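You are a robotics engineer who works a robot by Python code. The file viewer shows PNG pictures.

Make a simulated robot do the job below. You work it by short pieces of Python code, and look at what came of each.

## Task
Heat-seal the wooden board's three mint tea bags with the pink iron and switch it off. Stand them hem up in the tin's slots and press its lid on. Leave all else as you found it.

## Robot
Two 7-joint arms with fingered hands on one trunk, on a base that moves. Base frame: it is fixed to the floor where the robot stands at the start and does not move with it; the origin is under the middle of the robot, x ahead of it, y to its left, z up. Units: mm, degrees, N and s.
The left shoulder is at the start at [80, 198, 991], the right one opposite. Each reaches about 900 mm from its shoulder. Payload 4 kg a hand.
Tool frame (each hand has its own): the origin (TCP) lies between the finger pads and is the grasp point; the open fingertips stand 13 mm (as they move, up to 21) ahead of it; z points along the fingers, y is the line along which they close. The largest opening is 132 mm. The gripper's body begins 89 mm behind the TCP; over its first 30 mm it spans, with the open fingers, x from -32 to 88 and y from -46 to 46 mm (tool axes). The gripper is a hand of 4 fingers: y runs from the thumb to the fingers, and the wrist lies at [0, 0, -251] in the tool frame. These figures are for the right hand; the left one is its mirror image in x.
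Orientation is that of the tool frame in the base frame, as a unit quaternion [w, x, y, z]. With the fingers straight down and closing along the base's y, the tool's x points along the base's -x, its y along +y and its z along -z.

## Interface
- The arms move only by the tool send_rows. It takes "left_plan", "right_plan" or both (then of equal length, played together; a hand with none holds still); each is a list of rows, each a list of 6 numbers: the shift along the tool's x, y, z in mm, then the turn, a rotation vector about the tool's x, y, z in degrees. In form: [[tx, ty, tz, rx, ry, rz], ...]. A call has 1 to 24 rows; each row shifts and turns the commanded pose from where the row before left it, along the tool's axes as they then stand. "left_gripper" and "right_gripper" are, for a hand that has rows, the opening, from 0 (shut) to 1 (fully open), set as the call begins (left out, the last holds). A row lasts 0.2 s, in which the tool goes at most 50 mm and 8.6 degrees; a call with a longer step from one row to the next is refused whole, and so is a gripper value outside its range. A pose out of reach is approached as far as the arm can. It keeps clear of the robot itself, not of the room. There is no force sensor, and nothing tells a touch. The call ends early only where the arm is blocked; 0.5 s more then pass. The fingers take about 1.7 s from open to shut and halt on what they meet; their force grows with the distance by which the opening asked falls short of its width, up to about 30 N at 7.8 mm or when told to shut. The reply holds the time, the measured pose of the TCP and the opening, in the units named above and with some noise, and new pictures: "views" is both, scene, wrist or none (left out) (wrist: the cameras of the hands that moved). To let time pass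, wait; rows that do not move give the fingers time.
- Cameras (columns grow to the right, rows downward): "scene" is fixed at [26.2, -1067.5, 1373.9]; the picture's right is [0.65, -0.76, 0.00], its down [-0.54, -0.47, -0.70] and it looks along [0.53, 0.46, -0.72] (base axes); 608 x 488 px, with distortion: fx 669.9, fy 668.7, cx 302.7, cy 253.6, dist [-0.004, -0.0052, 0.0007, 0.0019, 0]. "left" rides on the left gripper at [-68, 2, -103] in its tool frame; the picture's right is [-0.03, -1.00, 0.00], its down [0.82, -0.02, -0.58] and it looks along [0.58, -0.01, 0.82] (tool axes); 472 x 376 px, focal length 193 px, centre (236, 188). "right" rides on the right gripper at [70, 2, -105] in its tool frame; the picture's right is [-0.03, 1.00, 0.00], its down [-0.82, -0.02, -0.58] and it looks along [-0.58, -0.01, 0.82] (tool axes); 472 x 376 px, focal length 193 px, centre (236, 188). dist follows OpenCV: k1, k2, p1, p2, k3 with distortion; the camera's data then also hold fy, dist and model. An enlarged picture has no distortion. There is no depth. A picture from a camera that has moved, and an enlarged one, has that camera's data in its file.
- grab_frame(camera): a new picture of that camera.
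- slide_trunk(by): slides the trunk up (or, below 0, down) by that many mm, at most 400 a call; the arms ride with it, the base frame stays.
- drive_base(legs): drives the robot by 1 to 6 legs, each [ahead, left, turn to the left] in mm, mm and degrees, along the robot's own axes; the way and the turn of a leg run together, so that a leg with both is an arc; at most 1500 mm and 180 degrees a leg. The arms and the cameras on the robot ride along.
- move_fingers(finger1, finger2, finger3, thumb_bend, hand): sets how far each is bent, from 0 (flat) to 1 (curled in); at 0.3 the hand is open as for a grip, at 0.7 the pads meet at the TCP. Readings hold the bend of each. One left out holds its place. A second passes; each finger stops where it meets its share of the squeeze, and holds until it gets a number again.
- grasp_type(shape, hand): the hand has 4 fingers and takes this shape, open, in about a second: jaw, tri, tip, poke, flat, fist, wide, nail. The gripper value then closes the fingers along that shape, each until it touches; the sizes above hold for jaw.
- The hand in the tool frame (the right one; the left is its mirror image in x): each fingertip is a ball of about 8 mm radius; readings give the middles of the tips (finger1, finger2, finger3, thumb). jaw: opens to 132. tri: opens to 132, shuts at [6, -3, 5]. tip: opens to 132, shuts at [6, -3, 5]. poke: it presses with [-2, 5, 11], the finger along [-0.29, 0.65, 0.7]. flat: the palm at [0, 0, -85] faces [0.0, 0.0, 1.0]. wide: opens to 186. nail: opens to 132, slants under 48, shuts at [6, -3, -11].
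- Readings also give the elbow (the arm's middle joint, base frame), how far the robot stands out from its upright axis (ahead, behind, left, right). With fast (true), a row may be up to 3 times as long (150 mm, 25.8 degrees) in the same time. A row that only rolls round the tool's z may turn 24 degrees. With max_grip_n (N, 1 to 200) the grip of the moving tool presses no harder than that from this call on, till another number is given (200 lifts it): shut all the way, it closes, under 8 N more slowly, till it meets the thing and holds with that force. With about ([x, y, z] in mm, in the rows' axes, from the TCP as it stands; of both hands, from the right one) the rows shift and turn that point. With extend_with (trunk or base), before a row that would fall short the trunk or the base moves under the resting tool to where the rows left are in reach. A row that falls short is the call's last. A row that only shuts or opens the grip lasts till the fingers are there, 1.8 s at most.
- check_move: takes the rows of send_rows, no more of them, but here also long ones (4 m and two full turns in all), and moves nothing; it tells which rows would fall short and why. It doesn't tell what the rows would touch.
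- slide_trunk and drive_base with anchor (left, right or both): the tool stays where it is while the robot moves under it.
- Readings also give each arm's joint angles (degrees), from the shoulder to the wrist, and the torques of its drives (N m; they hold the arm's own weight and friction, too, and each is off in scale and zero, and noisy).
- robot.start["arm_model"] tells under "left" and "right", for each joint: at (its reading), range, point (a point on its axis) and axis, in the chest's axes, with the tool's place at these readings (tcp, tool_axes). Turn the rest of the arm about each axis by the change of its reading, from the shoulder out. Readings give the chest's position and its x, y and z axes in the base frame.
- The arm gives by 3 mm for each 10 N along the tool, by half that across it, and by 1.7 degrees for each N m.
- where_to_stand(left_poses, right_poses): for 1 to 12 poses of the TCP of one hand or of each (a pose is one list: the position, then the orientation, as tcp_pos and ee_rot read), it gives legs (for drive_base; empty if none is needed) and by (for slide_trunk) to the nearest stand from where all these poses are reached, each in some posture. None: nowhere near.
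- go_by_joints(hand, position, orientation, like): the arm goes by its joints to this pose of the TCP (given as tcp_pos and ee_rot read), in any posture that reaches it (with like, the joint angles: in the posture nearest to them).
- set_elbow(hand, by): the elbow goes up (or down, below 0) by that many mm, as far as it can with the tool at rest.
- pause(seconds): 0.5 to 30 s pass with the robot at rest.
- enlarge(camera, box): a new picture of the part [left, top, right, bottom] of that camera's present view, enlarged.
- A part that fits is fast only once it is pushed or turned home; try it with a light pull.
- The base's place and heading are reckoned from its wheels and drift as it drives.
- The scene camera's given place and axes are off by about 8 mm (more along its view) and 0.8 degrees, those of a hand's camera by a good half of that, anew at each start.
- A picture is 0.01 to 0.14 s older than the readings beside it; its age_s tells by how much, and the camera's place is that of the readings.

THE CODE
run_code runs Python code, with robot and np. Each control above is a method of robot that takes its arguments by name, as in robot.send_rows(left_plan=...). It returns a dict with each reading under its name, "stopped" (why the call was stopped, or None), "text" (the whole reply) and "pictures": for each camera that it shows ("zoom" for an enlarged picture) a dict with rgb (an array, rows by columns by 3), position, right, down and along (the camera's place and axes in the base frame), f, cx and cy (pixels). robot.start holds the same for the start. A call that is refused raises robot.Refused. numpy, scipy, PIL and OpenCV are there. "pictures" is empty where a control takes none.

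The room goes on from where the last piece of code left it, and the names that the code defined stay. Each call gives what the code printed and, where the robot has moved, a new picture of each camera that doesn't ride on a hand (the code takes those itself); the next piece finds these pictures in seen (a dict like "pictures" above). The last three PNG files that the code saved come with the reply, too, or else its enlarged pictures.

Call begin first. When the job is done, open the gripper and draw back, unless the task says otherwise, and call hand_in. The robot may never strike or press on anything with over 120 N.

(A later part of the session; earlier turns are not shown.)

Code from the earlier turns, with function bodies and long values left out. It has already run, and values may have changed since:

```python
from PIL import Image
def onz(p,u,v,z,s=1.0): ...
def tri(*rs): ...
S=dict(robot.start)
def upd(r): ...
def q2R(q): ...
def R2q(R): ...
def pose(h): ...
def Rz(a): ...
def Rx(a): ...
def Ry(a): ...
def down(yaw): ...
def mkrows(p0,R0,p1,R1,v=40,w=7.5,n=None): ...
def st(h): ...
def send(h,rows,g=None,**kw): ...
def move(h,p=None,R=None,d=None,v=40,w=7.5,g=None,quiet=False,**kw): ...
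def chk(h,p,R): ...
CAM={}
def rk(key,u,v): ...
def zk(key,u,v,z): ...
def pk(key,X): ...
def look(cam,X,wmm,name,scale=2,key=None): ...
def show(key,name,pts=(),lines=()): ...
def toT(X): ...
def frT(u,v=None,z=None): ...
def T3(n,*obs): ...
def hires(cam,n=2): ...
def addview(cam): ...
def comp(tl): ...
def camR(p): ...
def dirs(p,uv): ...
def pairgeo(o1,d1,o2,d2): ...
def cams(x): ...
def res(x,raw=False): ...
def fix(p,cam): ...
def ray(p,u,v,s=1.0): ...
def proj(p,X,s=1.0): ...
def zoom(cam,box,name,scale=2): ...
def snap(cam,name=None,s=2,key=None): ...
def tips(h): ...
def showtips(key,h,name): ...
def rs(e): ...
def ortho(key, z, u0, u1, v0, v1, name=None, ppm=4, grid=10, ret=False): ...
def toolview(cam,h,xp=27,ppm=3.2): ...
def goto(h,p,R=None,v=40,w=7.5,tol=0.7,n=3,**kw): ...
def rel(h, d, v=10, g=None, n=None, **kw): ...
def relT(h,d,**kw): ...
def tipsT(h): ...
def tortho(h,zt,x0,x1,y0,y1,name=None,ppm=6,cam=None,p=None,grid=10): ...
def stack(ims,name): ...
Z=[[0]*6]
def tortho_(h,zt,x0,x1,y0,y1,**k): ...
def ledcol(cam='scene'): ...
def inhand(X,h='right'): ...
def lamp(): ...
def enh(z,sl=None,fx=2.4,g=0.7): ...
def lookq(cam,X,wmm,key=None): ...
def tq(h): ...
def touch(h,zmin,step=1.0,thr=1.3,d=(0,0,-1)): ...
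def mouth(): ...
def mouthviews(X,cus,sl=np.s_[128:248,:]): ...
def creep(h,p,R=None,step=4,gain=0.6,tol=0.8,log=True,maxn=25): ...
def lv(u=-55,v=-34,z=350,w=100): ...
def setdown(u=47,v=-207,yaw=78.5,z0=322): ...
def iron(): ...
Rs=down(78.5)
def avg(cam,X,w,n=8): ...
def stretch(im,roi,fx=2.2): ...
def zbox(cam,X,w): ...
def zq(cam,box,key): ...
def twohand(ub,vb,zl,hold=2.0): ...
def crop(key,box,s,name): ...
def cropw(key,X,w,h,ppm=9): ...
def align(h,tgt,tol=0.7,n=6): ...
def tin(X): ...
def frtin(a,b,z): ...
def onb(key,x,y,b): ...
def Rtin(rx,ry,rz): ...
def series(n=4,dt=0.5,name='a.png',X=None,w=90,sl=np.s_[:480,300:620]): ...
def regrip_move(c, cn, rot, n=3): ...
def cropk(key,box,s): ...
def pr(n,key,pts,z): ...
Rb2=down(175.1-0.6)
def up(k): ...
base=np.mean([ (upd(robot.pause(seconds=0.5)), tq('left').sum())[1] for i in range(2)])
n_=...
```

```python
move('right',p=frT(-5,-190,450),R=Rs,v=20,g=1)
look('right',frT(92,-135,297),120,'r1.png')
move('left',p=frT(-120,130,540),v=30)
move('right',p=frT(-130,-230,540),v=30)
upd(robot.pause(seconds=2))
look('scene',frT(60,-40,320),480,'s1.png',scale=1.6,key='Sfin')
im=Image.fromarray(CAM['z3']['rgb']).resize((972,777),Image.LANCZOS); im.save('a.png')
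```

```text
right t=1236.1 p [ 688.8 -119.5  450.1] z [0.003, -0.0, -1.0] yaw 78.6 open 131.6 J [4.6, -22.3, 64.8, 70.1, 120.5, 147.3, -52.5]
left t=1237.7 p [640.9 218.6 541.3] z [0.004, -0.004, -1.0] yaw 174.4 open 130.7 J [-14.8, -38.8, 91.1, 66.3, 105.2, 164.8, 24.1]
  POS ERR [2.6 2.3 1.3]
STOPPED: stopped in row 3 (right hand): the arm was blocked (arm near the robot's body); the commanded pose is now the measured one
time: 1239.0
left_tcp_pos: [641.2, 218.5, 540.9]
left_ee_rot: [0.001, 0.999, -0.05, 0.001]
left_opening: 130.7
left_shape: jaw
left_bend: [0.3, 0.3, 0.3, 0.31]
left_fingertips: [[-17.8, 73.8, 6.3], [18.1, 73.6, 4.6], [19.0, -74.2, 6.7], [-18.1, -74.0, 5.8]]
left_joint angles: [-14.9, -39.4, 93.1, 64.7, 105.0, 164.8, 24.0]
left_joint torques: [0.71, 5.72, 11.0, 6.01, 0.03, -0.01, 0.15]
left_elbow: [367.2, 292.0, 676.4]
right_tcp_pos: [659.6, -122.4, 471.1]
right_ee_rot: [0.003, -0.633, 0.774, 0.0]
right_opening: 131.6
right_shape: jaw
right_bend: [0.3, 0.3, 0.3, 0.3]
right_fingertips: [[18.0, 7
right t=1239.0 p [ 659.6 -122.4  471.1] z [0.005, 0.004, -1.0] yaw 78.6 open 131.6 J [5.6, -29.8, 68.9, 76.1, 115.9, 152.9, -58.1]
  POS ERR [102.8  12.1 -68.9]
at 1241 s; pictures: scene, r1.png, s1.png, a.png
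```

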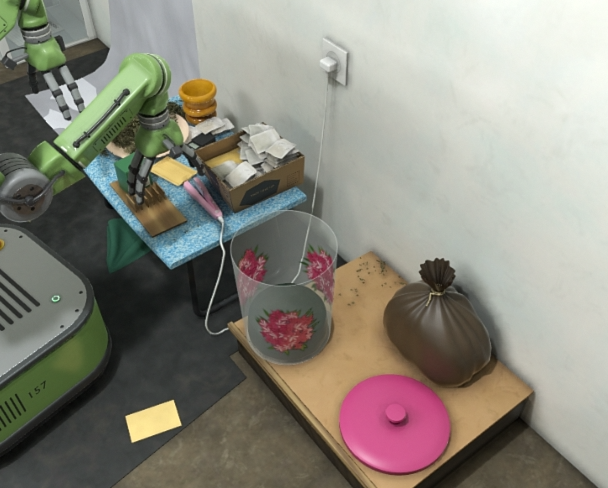

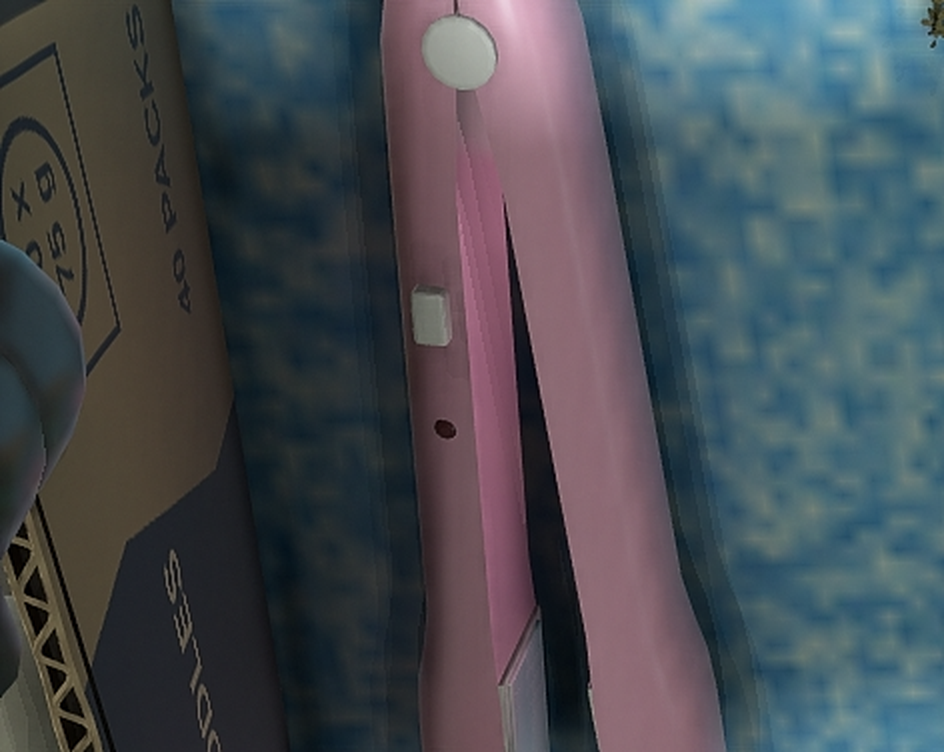

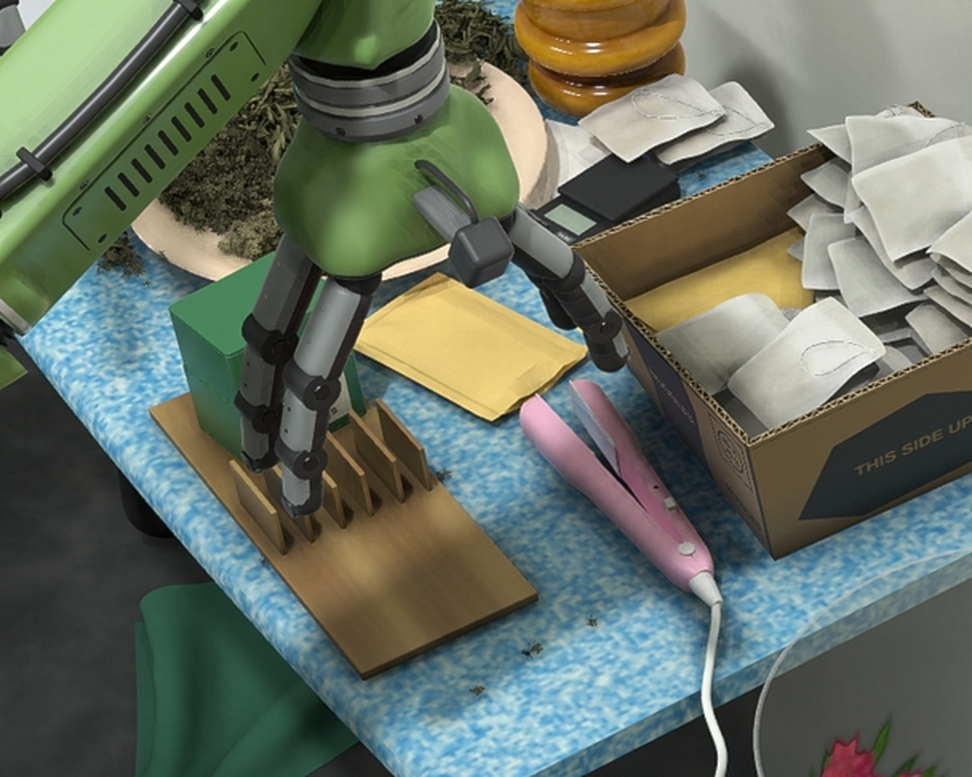

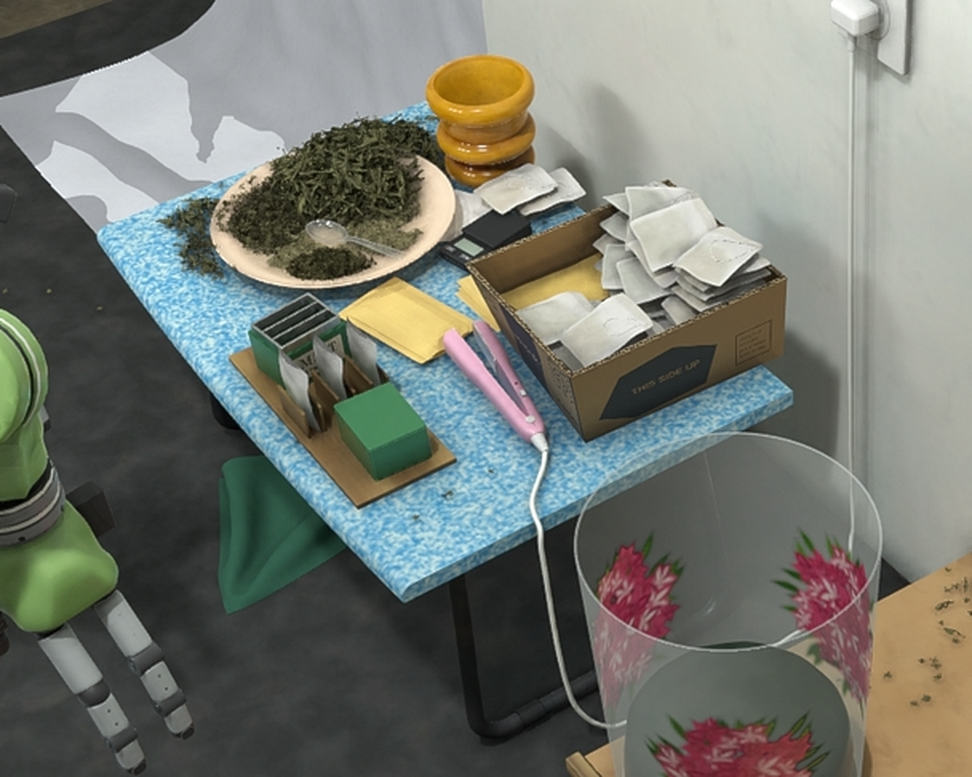

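```python
r=upd(robot.slide_trunk(by=130)); print(r.get('stopped'))
st('left'); st('right')
upd(robot.pause(seconds=2))
look('right',frT(92,-135,297),150,'r1.png')
look('left',frT(0,-30,300),420,'l1.png')
look('scene',frT(40,-40,320),520,'s1.png',scale=1.6,key='Sfin')
```

```text
None
left t=1243.1 p [641.6 218.9 671.2] z [0.002, -0.002, -1.0] yaw 174.3 open 130.7 J [-14.9, -40.1, 95.1, 63.3, 105.7, 164.1, 24.7]
right t=1243.1 p [ 659.2 -122.5  600.1] z [0.006, 0.002, -1.0] yaw 78.6 open 131.6 J [5.6, -31.0, 71.3, 74.6, 116.5, 152.2, -57.6]
at 1245 s; pictures: scene, r1.png, l1.png, s1.png
```

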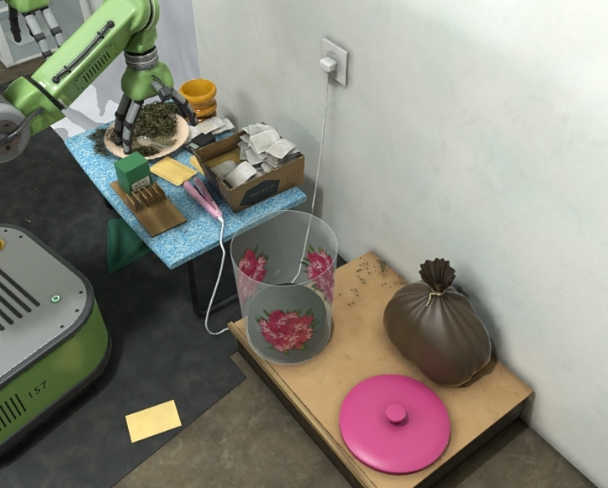

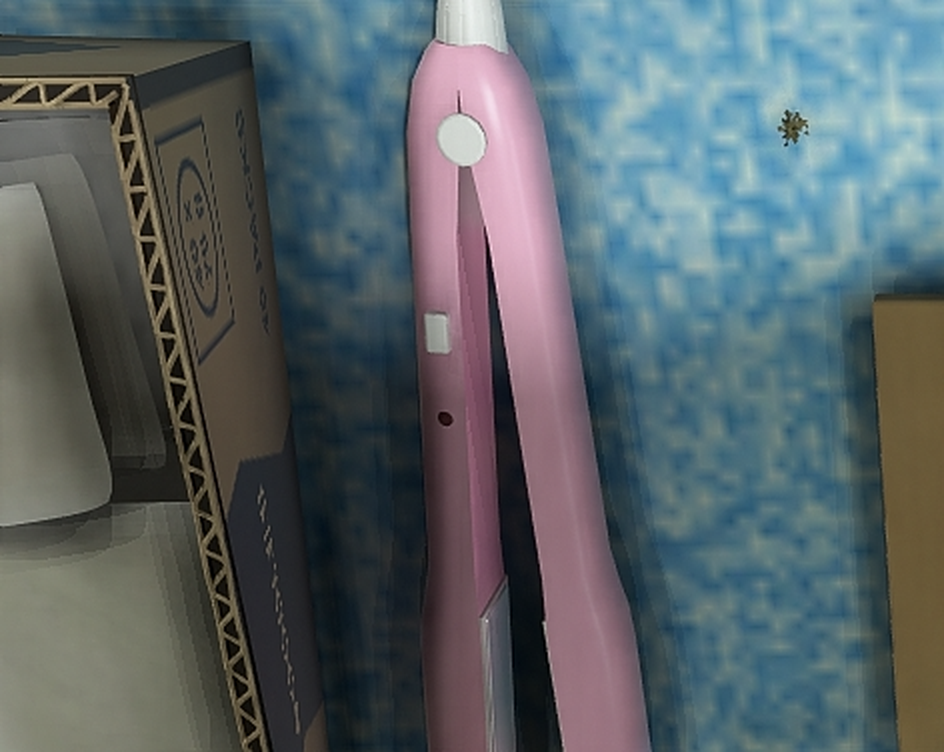

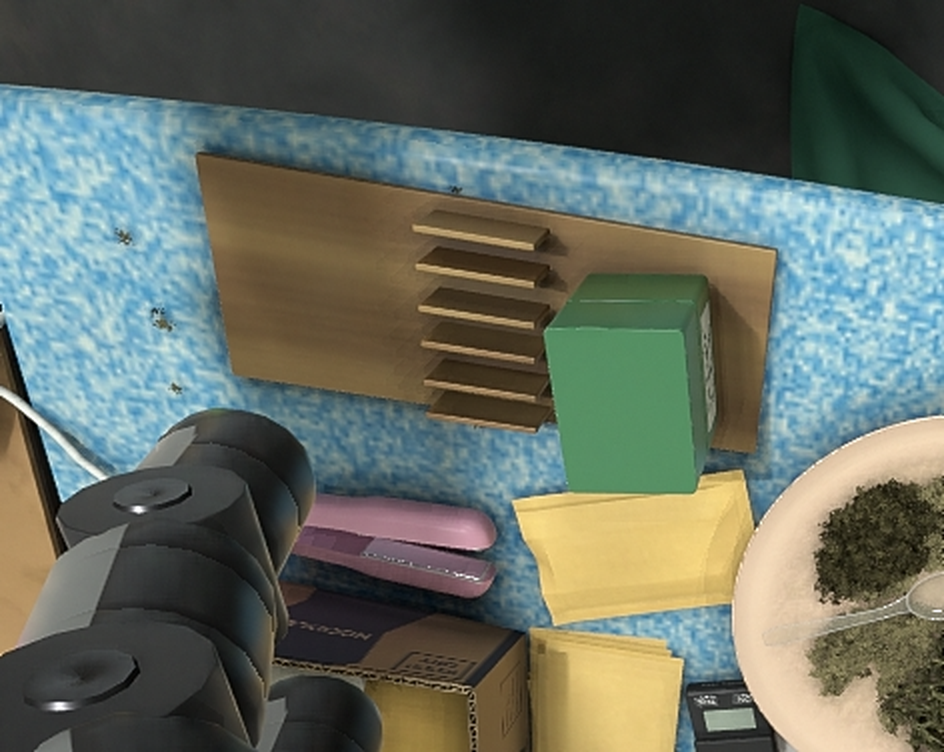

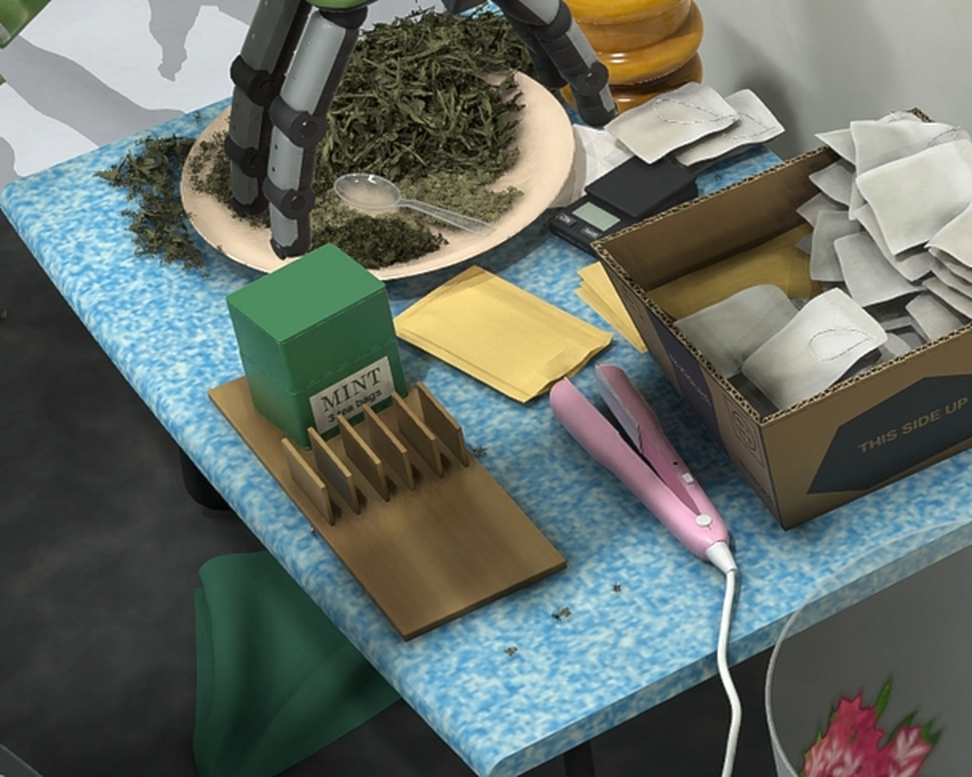

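Request:
hand_in()

```text
Handed in.
```

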